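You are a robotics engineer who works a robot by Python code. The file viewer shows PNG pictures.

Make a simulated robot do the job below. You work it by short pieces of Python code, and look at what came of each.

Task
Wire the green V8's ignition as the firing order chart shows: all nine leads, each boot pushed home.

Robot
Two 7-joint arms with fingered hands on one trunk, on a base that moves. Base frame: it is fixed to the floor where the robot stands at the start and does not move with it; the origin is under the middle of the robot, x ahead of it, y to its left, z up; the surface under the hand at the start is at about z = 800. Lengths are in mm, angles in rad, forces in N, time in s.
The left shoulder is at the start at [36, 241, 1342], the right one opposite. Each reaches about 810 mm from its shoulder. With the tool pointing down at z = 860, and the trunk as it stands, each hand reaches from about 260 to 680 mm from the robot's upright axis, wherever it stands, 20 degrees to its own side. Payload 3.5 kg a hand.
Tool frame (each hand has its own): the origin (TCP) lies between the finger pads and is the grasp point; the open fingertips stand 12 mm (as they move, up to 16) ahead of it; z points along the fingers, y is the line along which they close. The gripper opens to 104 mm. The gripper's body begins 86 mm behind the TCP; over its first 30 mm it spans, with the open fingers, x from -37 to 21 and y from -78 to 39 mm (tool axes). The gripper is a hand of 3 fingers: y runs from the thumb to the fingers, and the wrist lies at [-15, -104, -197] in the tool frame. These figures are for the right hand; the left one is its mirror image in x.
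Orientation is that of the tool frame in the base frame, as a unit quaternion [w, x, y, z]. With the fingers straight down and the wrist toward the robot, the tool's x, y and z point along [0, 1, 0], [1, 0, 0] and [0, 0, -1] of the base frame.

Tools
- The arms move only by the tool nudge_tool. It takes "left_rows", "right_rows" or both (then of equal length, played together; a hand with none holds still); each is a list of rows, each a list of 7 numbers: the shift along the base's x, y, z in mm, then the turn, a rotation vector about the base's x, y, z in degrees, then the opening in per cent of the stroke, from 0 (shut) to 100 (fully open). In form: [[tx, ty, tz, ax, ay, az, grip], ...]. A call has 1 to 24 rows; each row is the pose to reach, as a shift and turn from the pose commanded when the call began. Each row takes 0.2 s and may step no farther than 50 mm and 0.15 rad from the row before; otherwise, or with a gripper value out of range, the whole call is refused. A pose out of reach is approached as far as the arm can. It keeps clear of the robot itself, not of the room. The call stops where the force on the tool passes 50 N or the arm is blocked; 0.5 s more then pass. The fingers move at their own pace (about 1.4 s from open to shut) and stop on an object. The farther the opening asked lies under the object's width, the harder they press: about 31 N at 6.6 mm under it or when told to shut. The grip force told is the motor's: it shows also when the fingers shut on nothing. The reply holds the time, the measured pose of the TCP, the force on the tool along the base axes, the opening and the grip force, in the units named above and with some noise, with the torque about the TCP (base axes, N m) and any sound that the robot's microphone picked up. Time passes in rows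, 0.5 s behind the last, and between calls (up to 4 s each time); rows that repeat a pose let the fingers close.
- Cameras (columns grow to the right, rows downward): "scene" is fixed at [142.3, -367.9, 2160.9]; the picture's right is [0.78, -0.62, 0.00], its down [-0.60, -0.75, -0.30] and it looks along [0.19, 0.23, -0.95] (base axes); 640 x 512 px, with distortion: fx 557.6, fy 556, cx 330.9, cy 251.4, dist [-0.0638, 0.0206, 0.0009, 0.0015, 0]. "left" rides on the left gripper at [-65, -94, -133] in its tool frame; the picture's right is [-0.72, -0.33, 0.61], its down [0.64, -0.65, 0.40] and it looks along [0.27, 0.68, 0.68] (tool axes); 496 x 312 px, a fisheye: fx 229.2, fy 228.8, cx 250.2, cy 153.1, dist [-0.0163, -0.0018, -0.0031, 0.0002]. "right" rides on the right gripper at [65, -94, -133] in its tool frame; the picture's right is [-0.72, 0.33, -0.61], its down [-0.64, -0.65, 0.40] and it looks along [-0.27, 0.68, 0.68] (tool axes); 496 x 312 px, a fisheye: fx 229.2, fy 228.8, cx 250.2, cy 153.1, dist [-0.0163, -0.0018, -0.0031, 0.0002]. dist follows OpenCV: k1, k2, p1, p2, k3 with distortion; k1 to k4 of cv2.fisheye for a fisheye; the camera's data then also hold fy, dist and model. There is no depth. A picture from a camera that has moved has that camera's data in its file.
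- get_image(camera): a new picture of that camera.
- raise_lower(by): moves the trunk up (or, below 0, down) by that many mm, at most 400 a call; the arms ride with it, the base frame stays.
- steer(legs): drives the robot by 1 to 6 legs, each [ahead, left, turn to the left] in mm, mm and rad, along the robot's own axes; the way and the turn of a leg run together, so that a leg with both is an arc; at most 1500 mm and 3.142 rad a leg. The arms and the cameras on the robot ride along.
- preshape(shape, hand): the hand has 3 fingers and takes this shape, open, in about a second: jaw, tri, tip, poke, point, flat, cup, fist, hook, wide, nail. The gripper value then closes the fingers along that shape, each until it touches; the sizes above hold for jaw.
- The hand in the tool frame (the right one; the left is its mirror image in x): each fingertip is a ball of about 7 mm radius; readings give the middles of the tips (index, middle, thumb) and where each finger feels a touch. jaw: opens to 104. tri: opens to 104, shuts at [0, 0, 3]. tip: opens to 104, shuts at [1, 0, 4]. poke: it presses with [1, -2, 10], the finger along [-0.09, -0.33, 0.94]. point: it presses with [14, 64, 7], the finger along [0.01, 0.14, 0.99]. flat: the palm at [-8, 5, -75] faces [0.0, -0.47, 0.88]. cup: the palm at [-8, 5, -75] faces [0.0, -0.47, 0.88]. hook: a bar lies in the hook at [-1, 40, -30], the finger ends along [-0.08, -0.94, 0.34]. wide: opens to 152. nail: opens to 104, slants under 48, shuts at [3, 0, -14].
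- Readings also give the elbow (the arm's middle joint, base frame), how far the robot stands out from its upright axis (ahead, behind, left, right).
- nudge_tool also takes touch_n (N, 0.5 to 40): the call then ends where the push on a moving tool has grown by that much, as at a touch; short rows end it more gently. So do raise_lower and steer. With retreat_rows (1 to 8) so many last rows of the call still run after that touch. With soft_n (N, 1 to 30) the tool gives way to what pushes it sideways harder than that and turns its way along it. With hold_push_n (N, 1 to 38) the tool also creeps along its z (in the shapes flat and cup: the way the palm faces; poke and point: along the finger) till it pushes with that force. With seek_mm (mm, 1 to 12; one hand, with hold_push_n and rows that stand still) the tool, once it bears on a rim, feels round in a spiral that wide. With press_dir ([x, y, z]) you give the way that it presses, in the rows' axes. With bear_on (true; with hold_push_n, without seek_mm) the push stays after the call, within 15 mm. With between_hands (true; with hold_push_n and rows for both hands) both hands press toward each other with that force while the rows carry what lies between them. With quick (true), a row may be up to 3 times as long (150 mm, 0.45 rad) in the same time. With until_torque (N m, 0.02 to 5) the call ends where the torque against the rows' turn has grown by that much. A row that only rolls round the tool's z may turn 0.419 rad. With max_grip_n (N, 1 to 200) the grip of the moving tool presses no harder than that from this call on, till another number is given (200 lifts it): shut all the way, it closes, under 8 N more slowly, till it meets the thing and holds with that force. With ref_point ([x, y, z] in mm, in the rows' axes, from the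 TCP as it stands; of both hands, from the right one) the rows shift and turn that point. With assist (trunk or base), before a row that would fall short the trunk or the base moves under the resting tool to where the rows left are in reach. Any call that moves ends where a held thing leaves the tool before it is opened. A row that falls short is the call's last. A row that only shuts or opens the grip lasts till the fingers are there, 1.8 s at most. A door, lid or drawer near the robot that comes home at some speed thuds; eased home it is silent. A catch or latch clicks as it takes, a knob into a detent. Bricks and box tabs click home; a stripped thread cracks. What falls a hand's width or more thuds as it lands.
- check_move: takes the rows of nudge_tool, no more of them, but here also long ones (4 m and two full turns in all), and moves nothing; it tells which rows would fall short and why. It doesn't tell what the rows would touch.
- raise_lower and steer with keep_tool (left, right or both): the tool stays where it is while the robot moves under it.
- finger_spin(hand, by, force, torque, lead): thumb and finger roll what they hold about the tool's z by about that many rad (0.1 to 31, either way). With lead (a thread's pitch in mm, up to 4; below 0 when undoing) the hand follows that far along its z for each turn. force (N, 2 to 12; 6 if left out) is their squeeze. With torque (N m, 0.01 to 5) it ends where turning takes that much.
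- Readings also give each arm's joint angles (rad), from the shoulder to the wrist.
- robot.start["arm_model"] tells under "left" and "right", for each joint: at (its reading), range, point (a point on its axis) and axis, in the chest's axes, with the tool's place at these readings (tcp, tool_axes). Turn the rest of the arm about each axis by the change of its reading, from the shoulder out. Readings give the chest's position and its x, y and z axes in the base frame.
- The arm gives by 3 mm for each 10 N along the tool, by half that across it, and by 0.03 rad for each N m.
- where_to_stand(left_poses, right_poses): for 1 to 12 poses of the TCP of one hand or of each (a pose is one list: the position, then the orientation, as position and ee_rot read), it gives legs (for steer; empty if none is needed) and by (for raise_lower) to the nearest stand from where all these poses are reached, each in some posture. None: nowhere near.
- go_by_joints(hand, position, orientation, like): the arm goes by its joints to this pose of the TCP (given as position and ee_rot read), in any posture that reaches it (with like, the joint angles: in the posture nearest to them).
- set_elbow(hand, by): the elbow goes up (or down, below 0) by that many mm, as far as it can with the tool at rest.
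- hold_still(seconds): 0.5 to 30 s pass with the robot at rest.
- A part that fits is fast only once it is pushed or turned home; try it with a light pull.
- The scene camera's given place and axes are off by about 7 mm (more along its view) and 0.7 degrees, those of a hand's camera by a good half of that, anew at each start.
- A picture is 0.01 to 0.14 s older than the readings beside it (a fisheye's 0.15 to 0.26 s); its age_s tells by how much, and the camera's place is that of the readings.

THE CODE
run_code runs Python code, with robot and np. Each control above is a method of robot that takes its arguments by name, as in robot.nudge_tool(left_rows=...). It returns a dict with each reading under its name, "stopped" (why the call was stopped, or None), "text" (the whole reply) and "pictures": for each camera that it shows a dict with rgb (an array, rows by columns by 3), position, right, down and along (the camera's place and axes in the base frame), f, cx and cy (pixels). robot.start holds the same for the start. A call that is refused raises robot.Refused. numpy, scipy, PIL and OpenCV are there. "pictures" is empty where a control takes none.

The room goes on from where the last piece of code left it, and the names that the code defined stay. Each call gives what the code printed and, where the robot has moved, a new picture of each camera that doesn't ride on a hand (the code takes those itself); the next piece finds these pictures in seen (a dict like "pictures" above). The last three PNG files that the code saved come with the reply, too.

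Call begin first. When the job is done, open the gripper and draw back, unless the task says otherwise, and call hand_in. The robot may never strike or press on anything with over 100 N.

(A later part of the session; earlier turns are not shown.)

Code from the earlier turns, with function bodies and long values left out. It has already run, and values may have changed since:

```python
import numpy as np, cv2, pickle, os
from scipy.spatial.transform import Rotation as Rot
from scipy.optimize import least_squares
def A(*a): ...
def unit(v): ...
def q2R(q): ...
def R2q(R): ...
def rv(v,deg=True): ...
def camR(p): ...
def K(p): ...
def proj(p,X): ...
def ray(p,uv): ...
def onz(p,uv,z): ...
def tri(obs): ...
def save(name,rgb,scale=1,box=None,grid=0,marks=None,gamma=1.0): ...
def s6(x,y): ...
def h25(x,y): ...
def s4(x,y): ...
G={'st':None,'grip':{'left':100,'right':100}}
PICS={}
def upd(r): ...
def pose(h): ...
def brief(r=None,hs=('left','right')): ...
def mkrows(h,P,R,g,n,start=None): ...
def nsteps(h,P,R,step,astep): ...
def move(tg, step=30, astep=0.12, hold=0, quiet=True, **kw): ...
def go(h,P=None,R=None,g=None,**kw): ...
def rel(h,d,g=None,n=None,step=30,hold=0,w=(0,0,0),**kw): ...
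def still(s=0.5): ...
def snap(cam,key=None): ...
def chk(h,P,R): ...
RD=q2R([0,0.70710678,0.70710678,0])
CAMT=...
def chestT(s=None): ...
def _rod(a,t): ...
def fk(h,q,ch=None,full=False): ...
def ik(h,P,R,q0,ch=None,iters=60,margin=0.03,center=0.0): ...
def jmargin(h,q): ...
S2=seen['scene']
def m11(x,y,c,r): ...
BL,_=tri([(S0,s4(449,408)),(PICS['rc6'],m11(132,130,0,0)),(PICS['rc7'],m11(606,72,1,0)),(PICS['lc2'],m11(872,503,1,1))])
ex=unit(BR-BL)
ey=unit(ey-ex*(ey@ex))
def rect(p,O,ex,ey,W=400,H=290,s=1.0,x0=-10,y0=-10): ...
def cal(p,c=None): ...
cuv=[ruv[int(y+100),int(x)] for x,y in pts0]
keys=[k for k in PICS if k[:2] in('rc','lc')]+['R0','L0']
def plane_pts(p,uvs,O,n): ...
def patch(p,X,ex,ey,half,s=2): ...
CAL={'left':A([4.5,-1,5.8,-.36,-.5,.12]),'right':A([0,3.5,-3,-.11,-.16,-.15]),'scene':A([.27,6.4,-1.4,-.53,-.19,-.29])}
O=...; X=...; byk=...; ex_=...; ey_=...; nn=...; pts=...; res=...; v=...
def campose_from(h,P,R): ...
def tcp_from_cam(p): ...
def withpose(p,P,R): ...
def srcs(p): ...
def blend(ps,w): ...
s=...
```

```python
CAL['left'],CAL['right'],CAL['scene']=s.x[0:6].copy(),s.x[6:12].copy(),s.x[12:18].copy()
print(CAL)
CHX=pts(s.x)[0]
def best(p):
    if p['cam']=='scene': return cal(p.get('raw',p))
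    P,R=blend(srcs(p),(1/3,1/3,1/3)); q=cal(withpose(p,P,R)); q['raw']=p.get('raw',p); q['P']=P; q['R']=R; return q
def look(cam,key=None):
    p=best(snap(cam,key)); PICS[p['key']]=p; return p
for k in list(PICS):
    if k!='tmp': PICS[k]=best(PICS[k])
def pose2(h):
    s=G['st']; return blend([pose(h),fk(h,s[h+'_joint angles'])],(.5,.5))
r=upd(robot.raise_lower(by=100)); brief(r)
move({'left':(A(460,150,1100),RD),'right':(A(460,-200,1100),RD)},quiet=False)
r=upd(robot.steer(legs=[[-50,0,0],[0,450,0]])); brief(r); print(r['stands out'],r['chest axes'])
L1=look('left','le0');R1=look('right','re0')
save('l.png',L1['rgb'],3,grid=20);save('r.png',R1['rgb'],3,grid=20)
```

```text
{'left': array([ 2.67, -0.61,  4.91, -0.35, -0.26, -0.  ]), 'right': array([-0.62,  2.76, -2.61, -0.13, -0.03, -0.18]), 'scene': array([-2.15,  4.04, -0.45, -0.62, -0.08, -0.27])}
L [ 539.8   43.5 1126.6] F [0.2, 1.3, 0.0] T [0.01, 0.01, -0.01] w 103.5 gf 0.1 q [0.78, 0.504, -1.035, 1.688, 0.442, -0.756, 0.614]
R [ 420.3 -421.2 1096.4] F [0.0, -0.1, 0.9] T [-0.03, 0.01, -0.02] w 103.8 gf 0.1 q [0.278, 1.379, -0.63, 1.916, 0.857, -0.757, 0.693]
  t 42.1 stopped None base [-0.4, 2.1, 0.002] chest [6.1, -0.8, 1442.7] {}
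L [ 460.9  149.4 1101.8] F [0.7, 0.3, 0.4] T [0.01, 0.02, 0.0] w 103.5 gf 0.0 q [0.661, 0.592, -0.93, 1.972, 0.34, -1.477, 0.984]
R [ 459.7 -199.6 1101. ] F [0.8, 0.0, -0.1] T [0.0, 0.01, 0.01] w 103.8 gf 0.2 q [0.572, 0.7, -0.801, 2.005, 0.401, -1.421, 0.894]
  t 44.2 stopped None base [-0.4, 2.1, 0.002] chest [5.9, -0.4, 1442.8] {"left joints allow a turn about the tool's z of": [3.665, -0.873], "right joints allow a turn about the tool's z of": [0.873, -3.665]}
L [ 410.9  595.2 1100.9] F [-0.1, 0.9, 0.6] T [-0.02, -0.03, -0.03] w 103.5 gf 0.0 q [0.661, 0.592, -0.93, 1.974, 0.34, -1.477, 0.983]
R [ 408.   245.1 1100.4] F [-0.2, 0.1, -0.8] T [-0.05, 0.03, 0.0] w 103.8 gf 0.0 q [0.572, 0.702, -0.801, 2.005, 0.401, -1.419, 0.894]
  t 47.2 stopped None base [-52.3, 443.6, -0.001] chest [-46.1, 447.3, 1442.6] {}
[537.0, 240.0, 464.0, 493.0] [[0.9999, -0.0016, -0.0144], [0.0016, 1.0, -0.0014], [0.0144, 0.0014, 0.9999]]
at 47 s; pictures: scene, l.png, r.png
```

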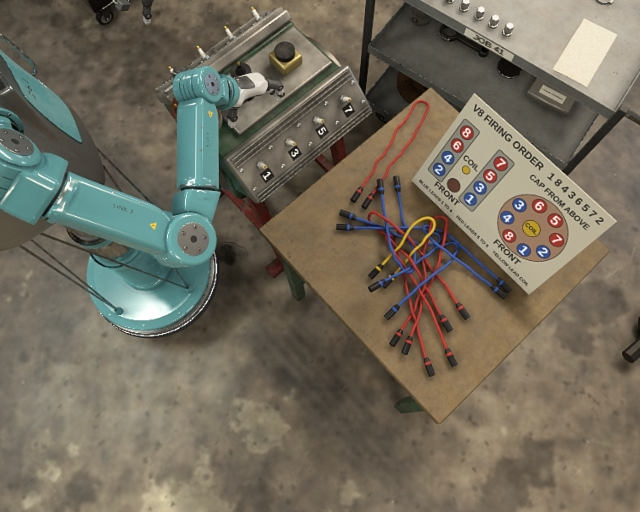

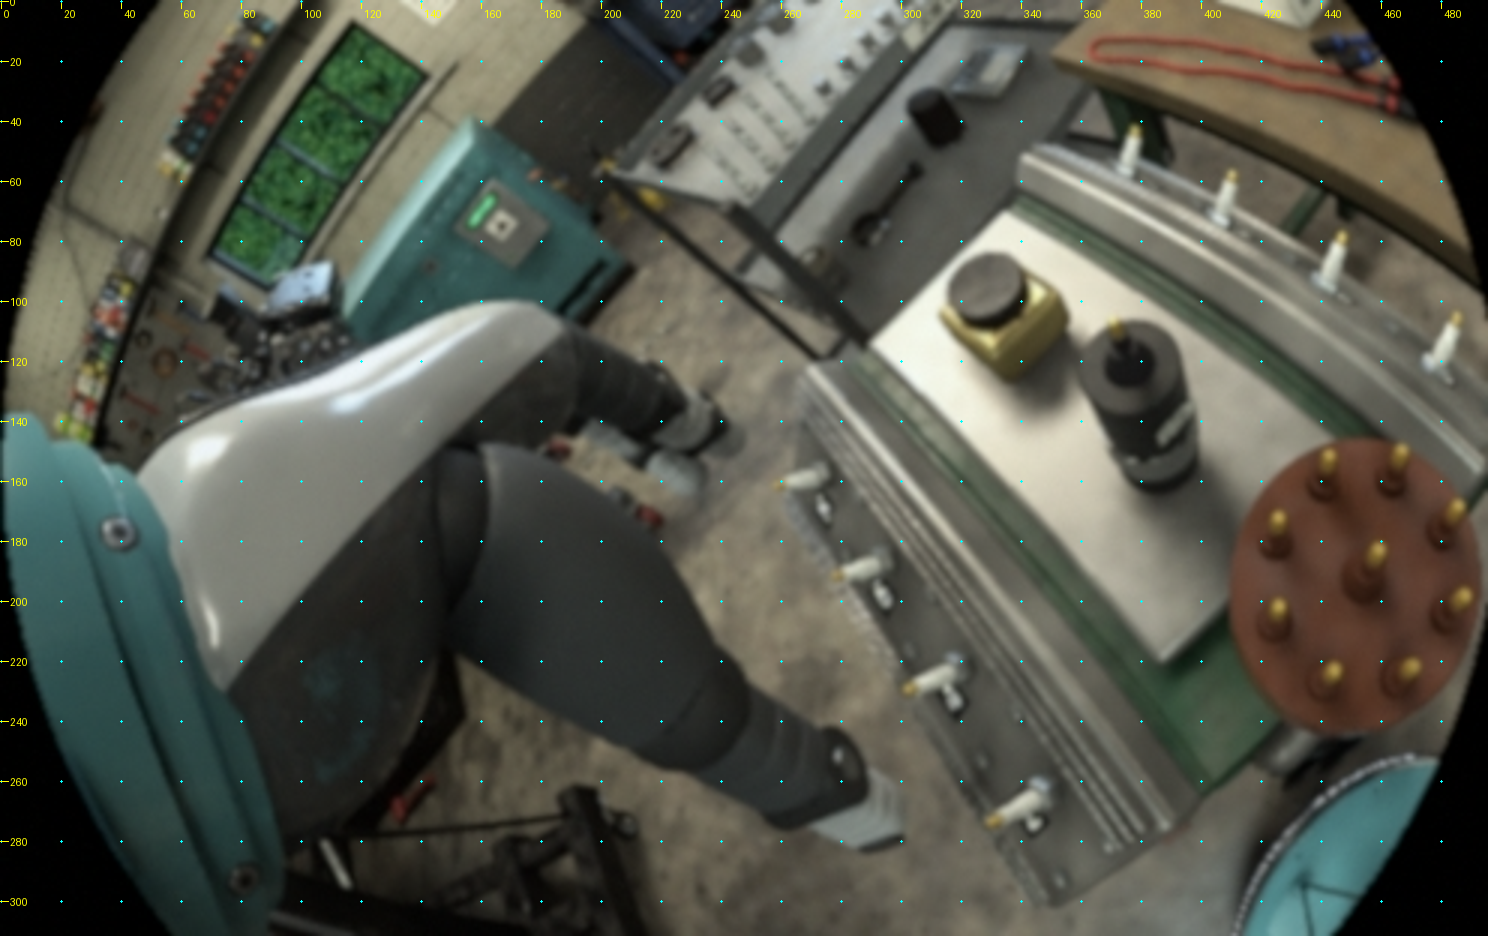

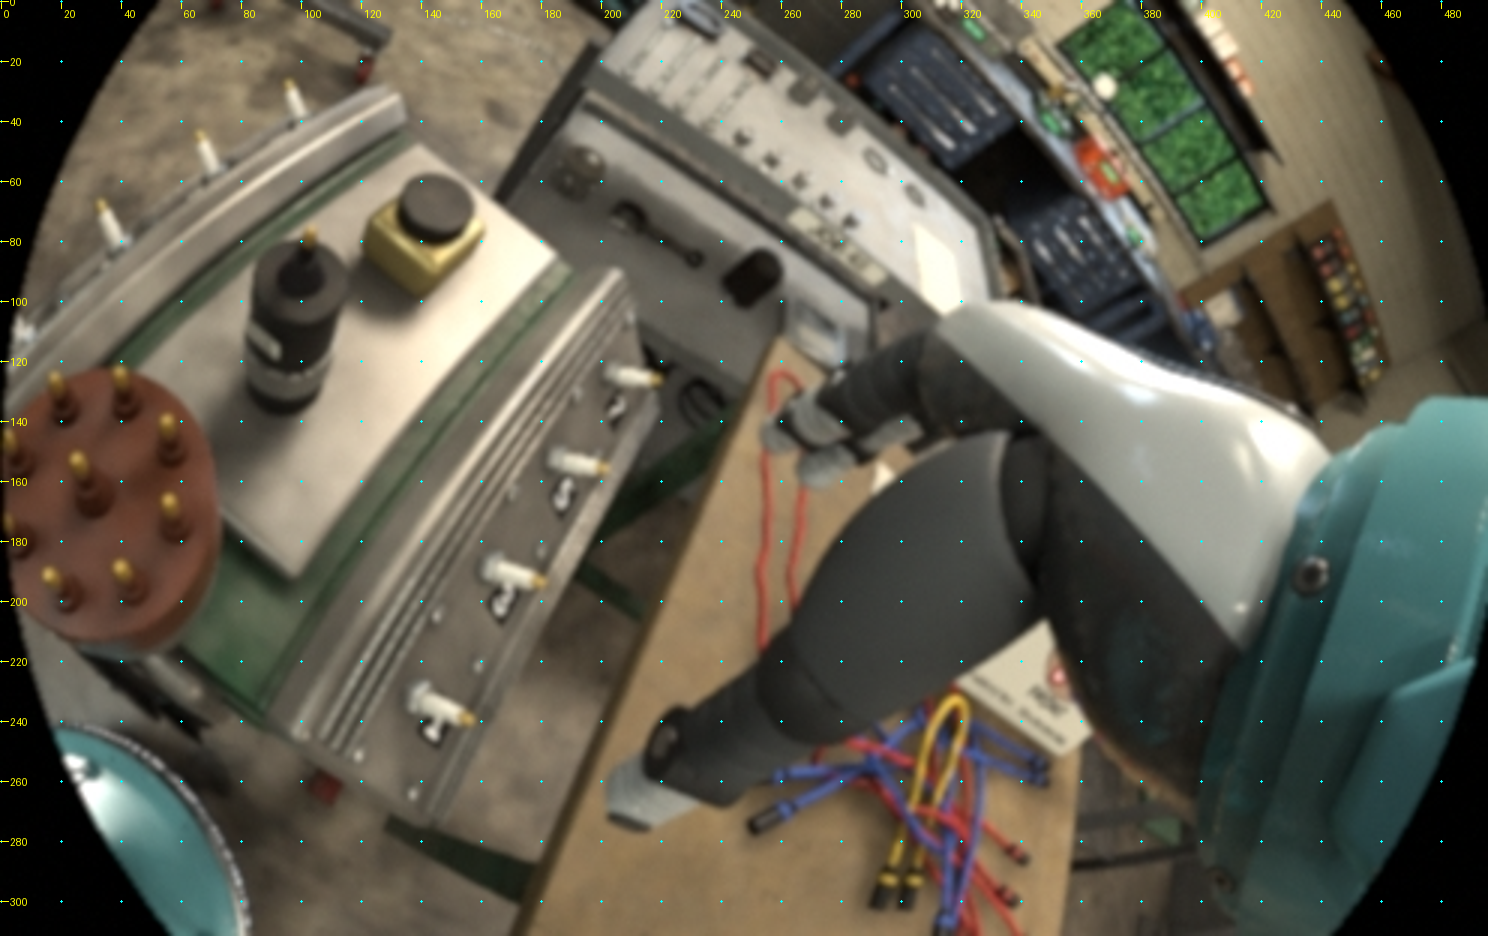

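```python
S0=PICS['S0']
def h3(x,y): return (x/3-.5,y/3-.5)
ob={'p2':[(L1,h3(993,822)),(S0,s6(178,403))],'p4':[(L1,h3(909,689)),(R1,h3(101,205)),(S0,s6(346,280))],'p6':[(L1,h3(838,575)),(R1,h3(200,135)),(S0,s6(512,162))],'p8':[(L1,h3(779,486)),(R1,h3(290,84)),(S0,s6(673,48))],
'p1':[(L1,h3(1456,317)),(R1,h3(470,719))],'p3':[(L1,h3(1342,237)),(R1,h3(541,581)),(S0,s6(925,862))],'p5':[(L1,h3(1231,175)),(R1,h3(603,467)),(S0,s6(1097,727))],'p7':[(L1,h3(1135,131)),(R1,h3(657,380)),(S0,s6(1260,597))],
'coil':[(L1,h3(1114,323)),(R1,h3(310,232)),(S0,s6(592,378))],'c0':[(L1,h3(1378,550)),(R1,h3(78,460)),(S0,s6(308,588))],
'c6':[(L1,h3(1329,457)),(R1,h3(56,380)),(S0,s6(287,517))],'c5':[(L1,h3(1402,452)),(R1,h3(121,374)),(S0,s6(365,517))],'c7':[(L1,h3(1457,507)),(R1,h3(167,422)),(S0,s6(414,570))],
'c2':[(L1,h3(1464,595)),(R1,h3(169,501)),(S0,s6(403,637))],'c1':[(L1,h3(1412,666)),(R1,h3(121,569)),(S0,s6(342,685))],'c8':[(L1,h3(1334,670)),(R1,h3(50,576)),(S0,s6(261,685))],
'c4':[(L1,h3(1279,606)),(S0,s6(212,632))],'c3':[(L1,h3(1279,518)),(R1,h3(8,438)),(S0,s6(225,566))]}
TIP={}
for k,o in ob.items():
    X,e=tri(o); TIP[k]=X; print(k,X,np.abs(e).max().round(1))
for k,o in {'p4b':[(L1,h3(953,672)),(R1,h3(118,243))],'p3b':[(L1,h3(1328,281)),(R1,h3(493,573))],'p5b':[(L1,h3(1224,215)),(R1,h3(558,461))],'c0b':[(L1,h3(1362,583)),(R1,h3(93,500))],'c5b':[(L1,h3(1392,483)),(R1,h3(127,407))],'carb':[(L1,h3(986,283)),(R1,h3(435,202))]}.items(): print(k,*tri(o))
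```

```text
p2 [368.84 654.77 833.41] 0.1
p4 [466.71 656.98 846.47] 1.4
p6 [565.16 662.17 848.04] 1.3
p8 [665.46 670.53 845.63] 1.4
p1 [395.46 238.34 850.65] 0.2
p3 [496.47 242.27 843.23] 1.3
p5 [597.47 249.44 842.38] 1.5
p7 [696.3  255.54 843.02] 1.3
coil [485.89 450.64 978.54] 2.0
c0 [337.01 440.22 979.5 ] 2.2
c6 [ 354.42  445.71 1021.11] 9.6
c5 [ 355.78  428.8  1023.67] 6.1
c7 [349.29 416.81 995.96] 18.1
c2 [332.41 416.52 946.6 ] 19.5
c1 [311.32 433.55 897.68] 10.2
c8 [306.54 459.01 887.89] 6.2
c4 [343.8  472.58 932.81] 14.2
c3 [344.55 461.36 987.2 ] 18.3
p4b [465.87 632.38 829.61] [[-0.05 -0.07]
 [-0.08  0.06]]
p3b [487.24 271.25 831.76] [[ 0.65  0.58]
 [ 0.53 -0.64]]
p5b [580.15 280.62 838.77] [[ 0.37  0.38]
 [ 0.34 -0.39]]
c0b [334.84 441.57 943.92] [[ 0.32  0.31]
 [ 0.37 -0.28]]
c5b [ 353.13  430.39 1005.69] [[-4.63 -4.1 ]
 [-5.23  3.91]]
carb [620.86 460.8  908.13] [[ 0.41  0.47]
 [ 0.44 -0.48]]
at 47 s; pictures: none, as the robot has not moved
```

```python
for nm,p,us in [('L',L1,[h3(1329,457),h3(1402,452),h3(1457,507),h3(1464,595),h3(1412,666),h3(1334,670),h3(1279,606),h3(1279,518)]),('R',R1,[h3(56,380),h3(121,374),h3(167,422),h3(169,501),h3(121,569),h3(50,576),h3(8,438)]),('S',S0,[s6(287,517),s6(365,517),s6(414,570),s6(403,637),s6(342,685),s6(261,685),s6(212,632),s6(225,566)])]:
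    print(nm)
    for u in us:
        X=onz(p,u,972); d=X-TIP['c0']; print(X,np.hypot(*d[:2]).round(1),np.degrees(np.arctan2(d[1],d[0])).round(1))
ims=[]
vs=[(((330,560,1040),(0,0,0)),((330,320,1040),(0,0,0))),
    (((320,590,980),(0,0,-30)),((320,290,980),(0,0,30))),
    (((450,720,950),(0,0,-20)),((480,190,950),(0,0,20))),
    (((600,700,960),(0,0,-10)),((620,220,960),(0,0,10)))]
for i,(l,r_) in enumerate(vs):
    move({'left':(A(l[0]),rv(l[1])@RD),'right':(A(r_[0]),rv(r_[1])@RD)}); still(0.5)
    a=look('left','le%d'%(i+1));b=look('right','re%d'%(i+1)); ims.append(np.hstack([a['rgb'],b['rgb']])); brief()
save('a.png',np.vstack(ims[:2]),1.7);save('b.png',np.vstack(ims[2:]),1.7)
```

```text
L
[377.41 426.63 972.  ] 42.6 -18.6
[355.65 401.8  972.  ] 42.7 -64.1
[323.39 399.79 972.  ] 42.7 -108.6
[298.78 420.82 972.  ] 42.9 -153.1
[296.58 453.88 972.  ] 42.7 161.3
[317.9  478.36 972.  ] 42.7 116.6
[350.58 480.53 972.  ] 42.5 71.4
[375.25 458.94 972.  ] 42.6 26.1
R
[350.13 481.79 972.  ] 43.6 72.5
[374.82 460.57 972.  ] 42.9 28.3
[376.73 428.55 972.  ] 41.4 -16.4
[355.37 404.15 972.  ] 40.5 -63.0
[322.41 401.31 972.  ] 41.6 -110.6
[297.91 422.94 972.  ] 42.7 -156.2
[317.7  479.22 972.  ] 43.5 116.3
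S
[349.48 471.93 972.  ] 34.1 68.5
[374.76 451.47 972.  ] 39.4 16.6
[376.32 417.62 972.  ] 45.3 -29.9
[354.99 394.25 972.  ] 49.4 -68.6
[323.   391.35 972.  ] 50.8 -106.0
[297.19 412.17 972.  ] 48.7 -144.8
[295.13 445.61 972.  ] 42.2 172.7
[316.46 468.49 972.  ] 35.0 126.0
L [ 329.3  556.7 1039.2] F [0.1, -0.9, 0.4] T [0.0, -0.02, -0.02] w 103.5 gf 0.1 q [0.454, 0.548, -1.063, 2.084, 0.068, -1.508, 1.136]
R [ 328.2  318.8 1039.4] F [-0.1, 0.0, 0.0] T [0.06, 0.01, -0.01] w 103.8 gf 0.0 q [0.384, 0.56, -0.972, 2.098, 0.066, -1.484, 1.066]
  t 49.2 stopped None base [-50.9, 443.2, 0.003] chest [-46.3, 444.9, 1442.3] {'left_mean force': [-0.09, -0.28, -0.5], 'right_mean force': [0.07, -0.16, 0.11]}
L [320.3 591.9 980.9] F [-0.1, 0.4, -0.1] T [-0.01, -0.01, 0.01] w 103.5 gf 0.1 q [0.49, 0.812, -1.185, 1.953, 0.33, -0.873, 0.73]
R [320.9 291.9 983. ] F [0.3, -0.1, -0.4] T [0.04, 0.03, 0.04] w 103.8 gf 0.1 q [0.422, 0.801, -1.093, 1.951, 0.34, -0.876, 0.653]
  t 51.7 stopped None base [-50.9, 443.2, 0.003] chest [-46.4, 444.9, 1442.6] {'left_mean force': [-0.36, -0.26, 0.32], 'right_mean force': [0.48, 0.01, -0.31]}
L [451.7 718.7 948.4] F [-0.2, -0.4, -0.1] T [0.0, 0.0, 0.04] w 103.5 gf 0.1 q [0.716, 0.78, -1.213, 1.328, 0.815, -0.536, 0.353]
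R [480.9 186.5 949.7] F [0.5, 0.0, 0.2] T [0.0, 0.04, -0.03] w 103.8 gf 0.0 q [0.726, 0.649, -1.11, 1.18, 0.864, -0.59, 0.208]
  t 54.2 stopped None base [-50.9, 443.2, 0.003] chest [-46.5, 444.8, 1442.7] {'left_mean force': [-0.1, 0.18, -0.08], 'right_mean force': [0.0, -0.05, -0.06]}
  off left 33.2 mm 2.1 deg
  off right 43.6 mm 3.5 deg
L [567.2 705.6 959.7] F [0.8, 0.2, -0.7] T [-0.02, 0.0, 0.03] w 103.5 gf 0.1 q [0.967, 0.36, -1.21, 0.576, 1.152, -0.513, -0.014]
R [577.4 212.  955.6] F [0.2, -0.6, 0.3] T [0.01, -0.03, 0.0] w 103.8 gf 0.0 q [1.025, 0.122, -1.019, 0.173, 1.279, -0.482, -0.408]
  t 56.2 stopped None base [-50.9, 443.2, 0.003] chest [-46.3, 445.0, 1442.1] {'left_mean force': [0.33, 0.37, 0.08], 'right_mean force': [-0.19, -0.27, 0.23]}
at 56 s; pictures: scene, a.png, b.png
```

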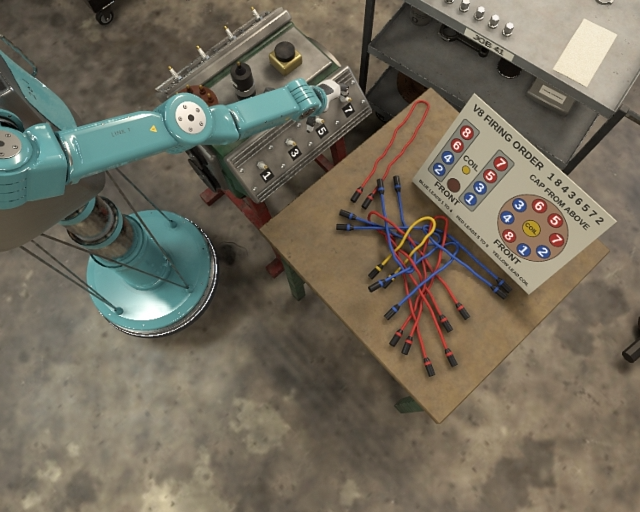

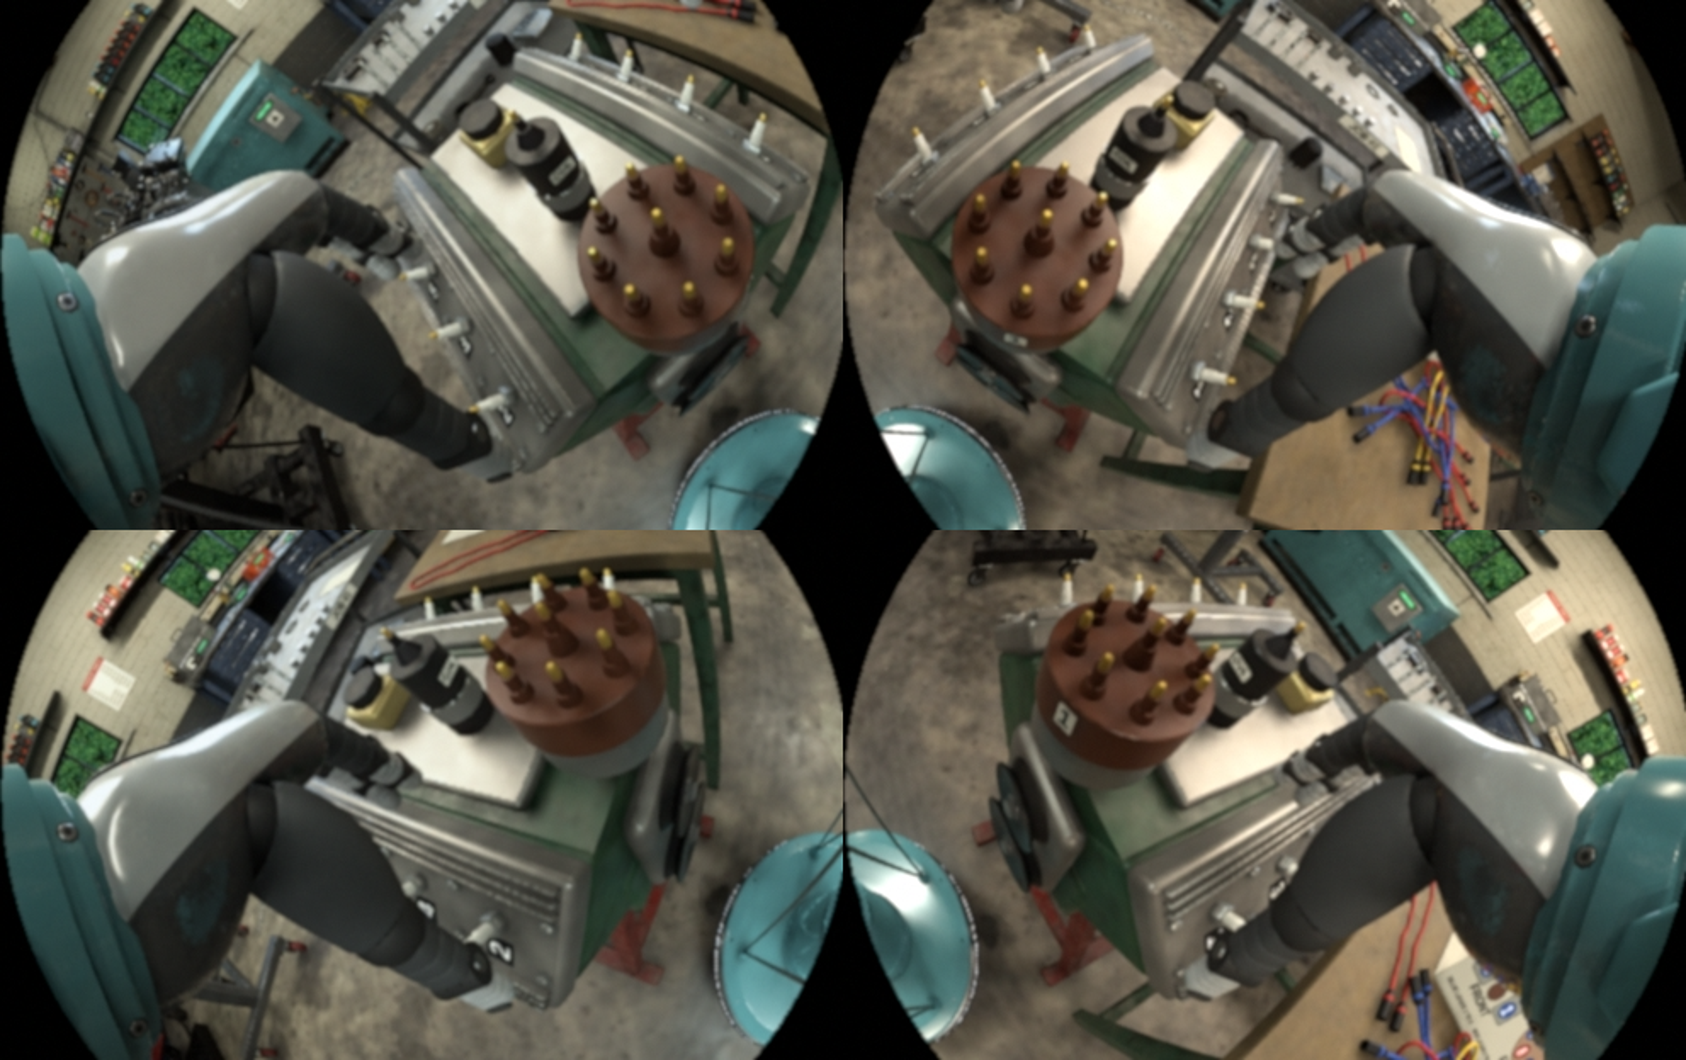

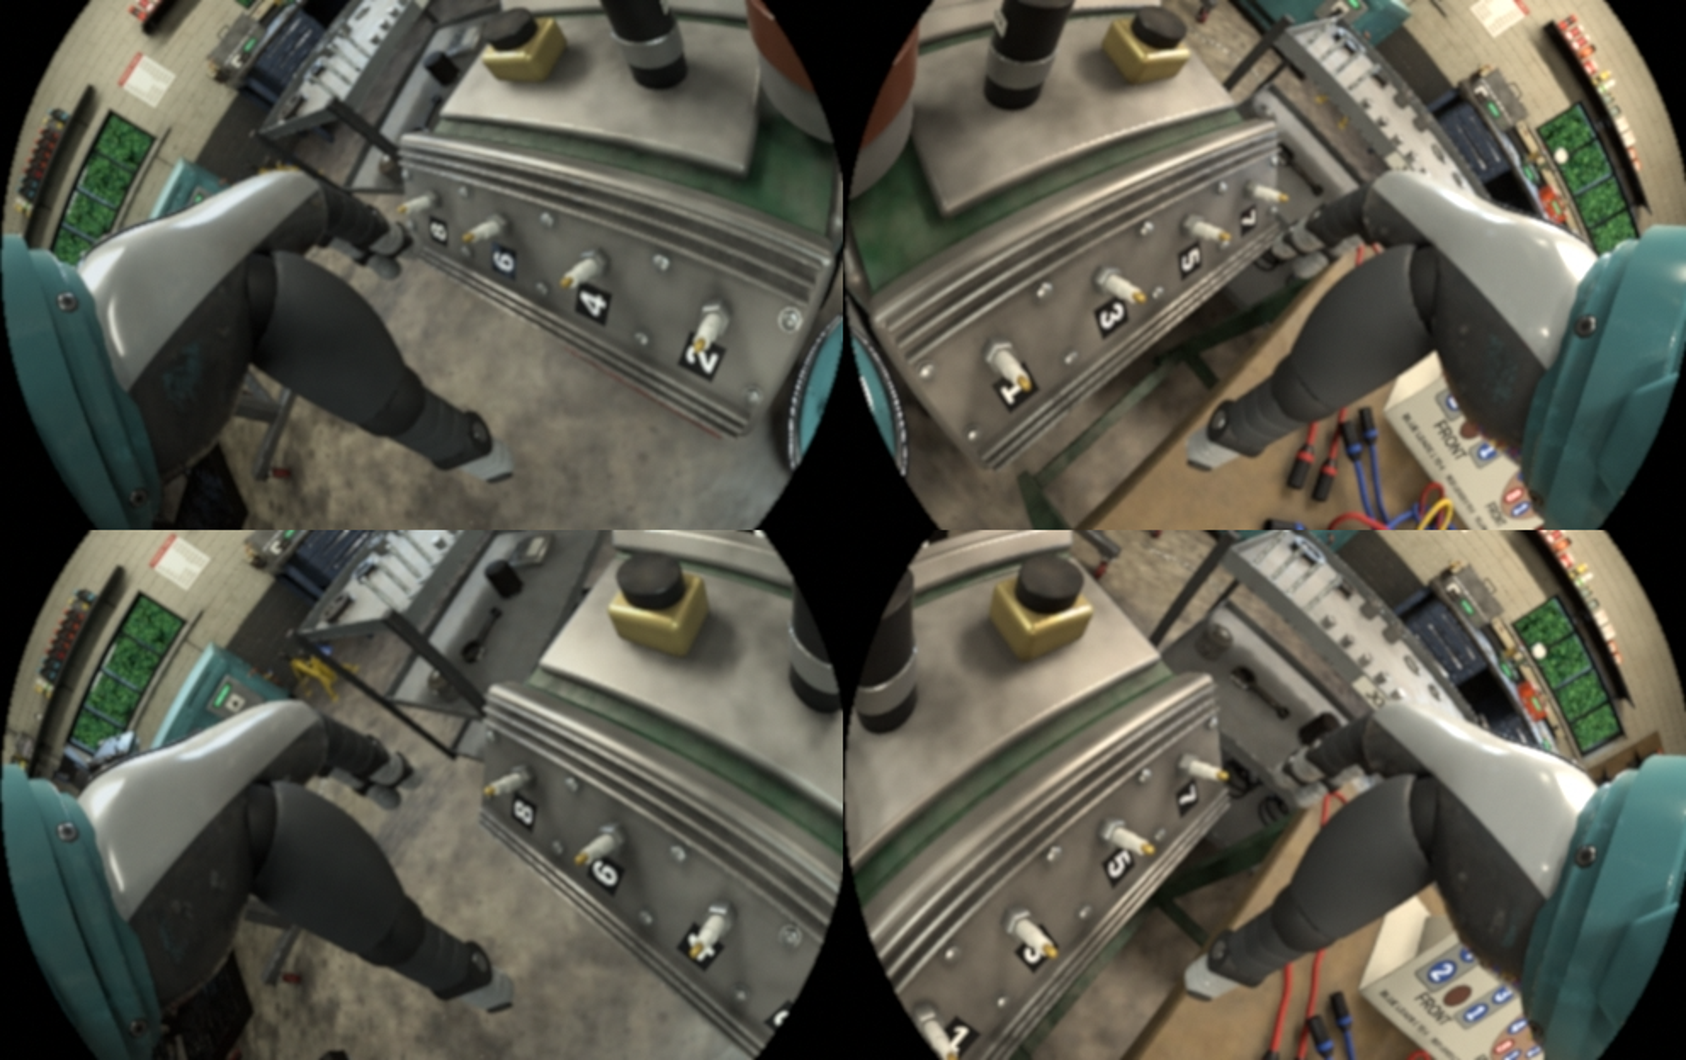

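```python
save('a.png',PICS['re2']['rgb'],9,(105,20,245,150),grid=10)
save('b.png',PICS['le2']['rgb'],9,(210,15,400,150),grid=10)
save('c.png',PICS['re3']['rgb'],8,(60,100,260,250),grid=10)
```

```text
at 56 s; pictures: a.png, b.png, c.png
```

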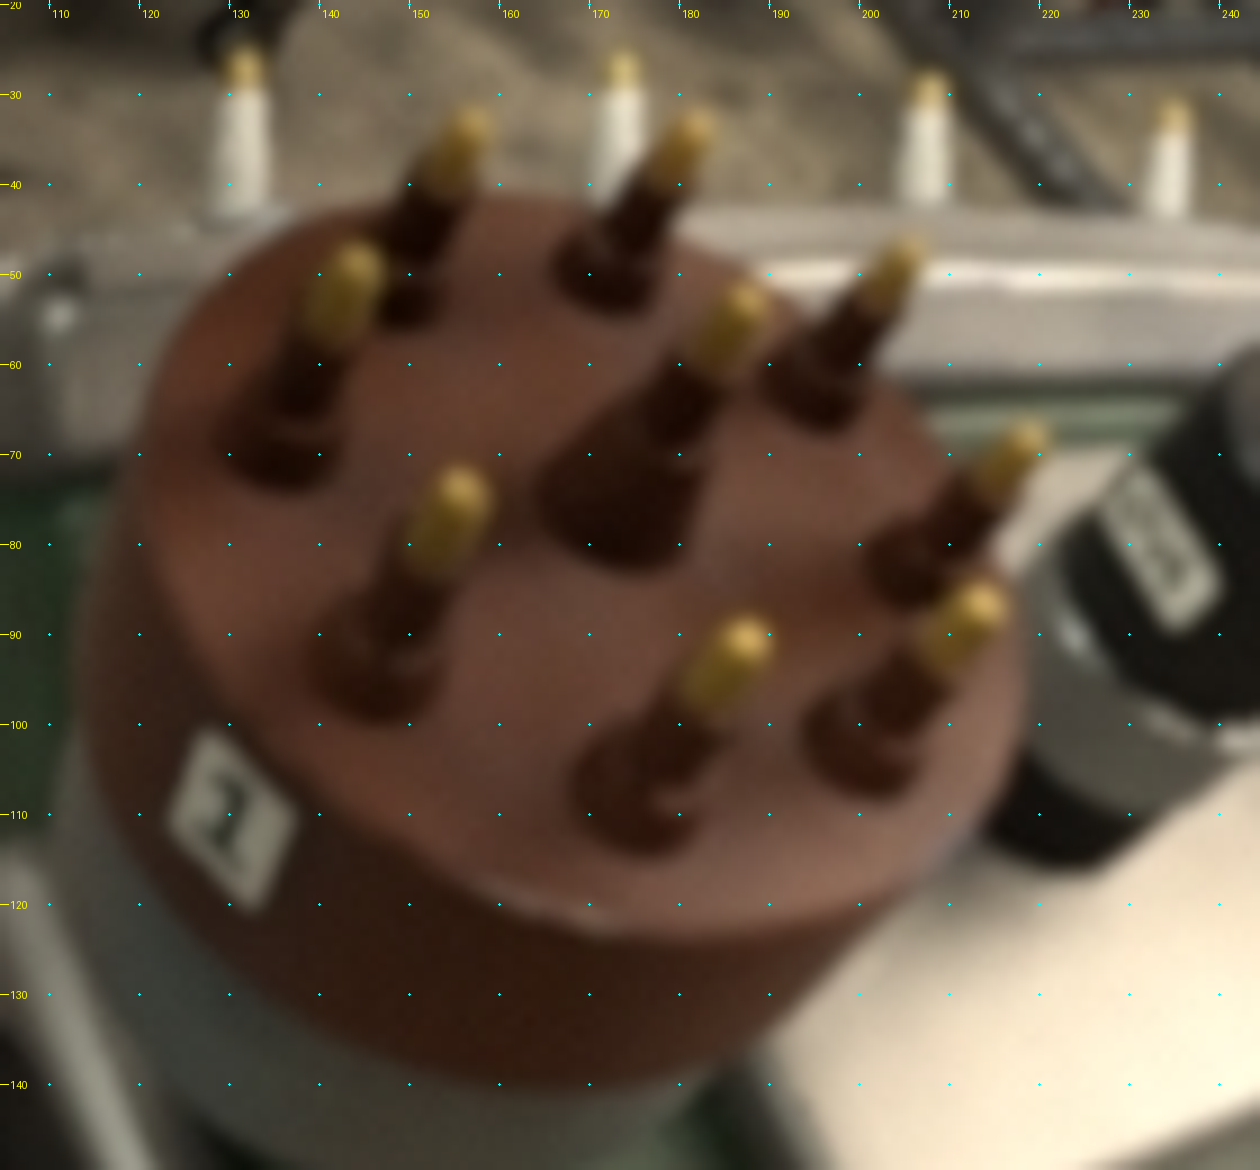

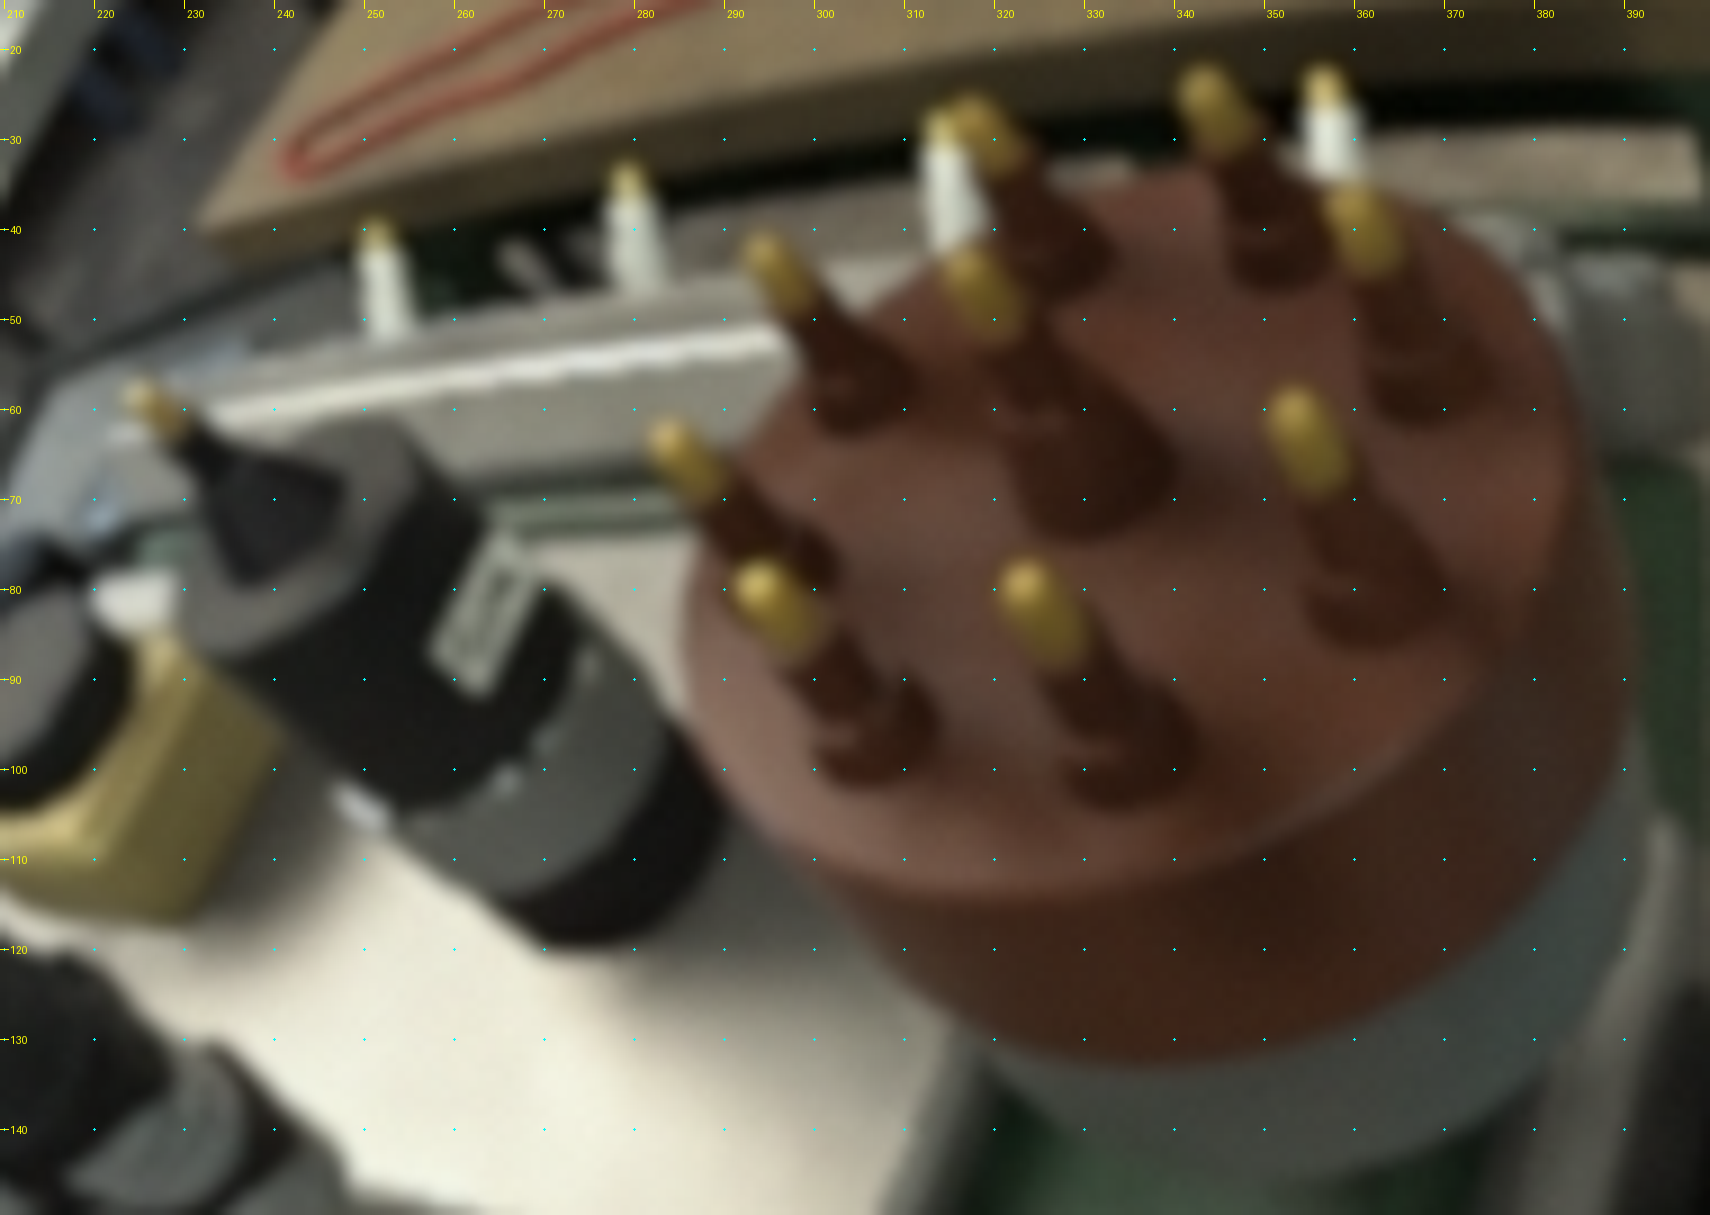

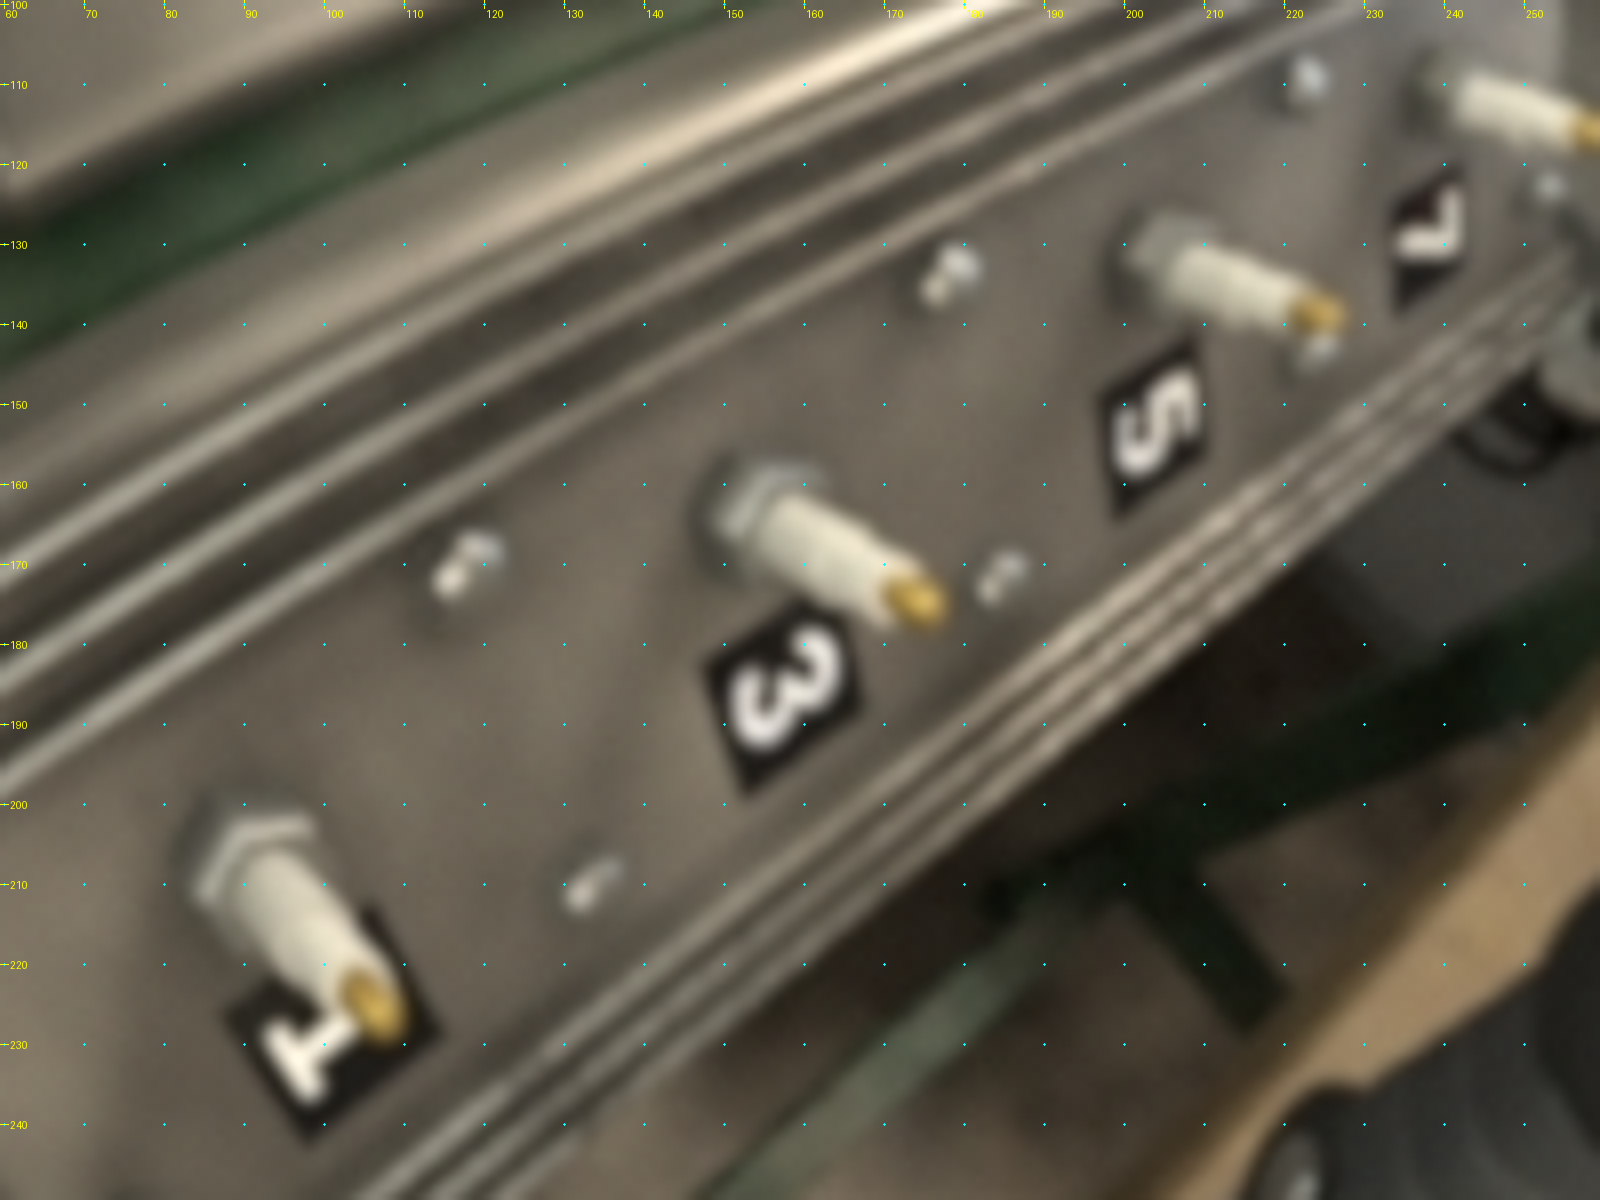

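```python
ANG={'c6':22.5,'c3':67.5,'c4':112.5,'c8':157.5,'c1':202.5,'c2':247.5,'c7':292.5,'c5':337.5}
for k,a in ANG.items(): TIP[k]=A(337+42.5*np.cos(np.radians(a+3.6)),440.5+42.5*np.sin(np.radians(a+3.6)),970)
TIP['c0']=A(337,440.5,977); TIP['p2']=A(366,651,846); TIP['p1']=A(397,237,844)
def yell(p):
    a=np.asarray(p['rgb']).astype(float); s=a.sum(2)+30
    return (a[...,1]-a[...,2])-0.25*np.maximum(a[...,0]-a[...,1],0)*0-0.10*s/3*1.0, a
def brass(p,uv,rad):
    y,a=yell(p); H,W=y.shape; c=A(uv)
    if not(6<c[0]<W-6 and 6<c[1]<H-6): return None
    yy,xx=np.mgrid[:H,:W]
    for it in range(6):
        d=np.hypot(xx-c[0],yy-c[1]); m=d<rad; ring=(d>=rad)&(d<rad+2.5)
        bg=np.median(y[ring]); pk=y[m].max()
        w=np.clip((y-bg)/(pk-bg+1e-6)-0.35,0,0.4)*m
        if w.sum()<=0: return None
        c=A((w*xx).sum()/w.sum(),(w*yy).sum()/w.sum())
    return (c,pk-bg) if pk-bg>22 else None
ekeys=['le%d'%i for i in range(5)]+['re%d'%i for i in range(5)]
EOB={}
ims=[]
for k in ekeys:
    p=PICS[k]; EOB[k]={}; mk=[]
    for n,X in TIP.items():
        uv=proj(p,X)[0]; dist=np.linalg.norm(X-p['position']); b=brass(p,uv,229*7.5/dist+1)
        if b and np.linalg.norm(b[0]-uv)<229*6/dist+1: EOB[k][n]=b[0]; mk.append((*b[0],n))
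    ims.append(np.array(save(None,p['rgb'],1.7,marks=mk)))
    print(k,{n:tuple((u-proj(p,TIP[n])[0]).round(1)) for n,u in EOB[k].items()}.keys())
save('a.png',np.vstack([np.hstack([ims[i],ims[i+5]]) for i in range(3)]))
```

```text
le0 dict_keys(['p2', 'p4', 'p6', 'p8', 'p1', 'p3', 'p5', 'p7', 'coil', 'c0', 'c6', 'c5', 'c7', 'c2', 'c1', 'c8', 'c4', 'c3'])
le1 dict_keys(['p2', 'p4', 'p6', 'p1', 'p3', 'p5', 'p7', 'coil', 'c0', 'c6', 'c5', 'c7', 'c2', 'c1', 'c8', 'c4', 'c3'])
le2 dict_keys(['p1', 'p5', 'p7', 'coil', 'c0', 'c6', 'c5', 'c7', 'c2', 'c1', 'c8', 'c4', 'c3'])
le3 dict_keys(['p2', 'p4', 'p6', 'p8'])
le4 dict_keys(['p4', 'p6', 'p8'])
re0 dict_keys(['p4', 'p6', 'p8', 'p1', 'p3', 'p5', 'p7', 'coil', 'c0', 'c6', 'c5', 'c7', 'c2', 'c1', 'c3'])
re1 dict_keys(['p2', 'p4', 'p6', 'p8', 'p1', 'p3', 'p7', 'coil', 'c0', 'c6', 'c5', 'c7', 'c2', 'c1', 'c8', 'c4', 'c3'])
re2 dict_keys(['p2', 'p4', 'p6', 'p8', 'coil', 'c0', 'c6', 'c5', 'c7', 'c2', 'c1', 'c8', 'c4', 'c3'])
re3 dict_keys(['p3', 'p5', 'p7'])
re4 dict_keys(['p3', 'p5', 'p7'])
at 56 s; pictures: a.png
```

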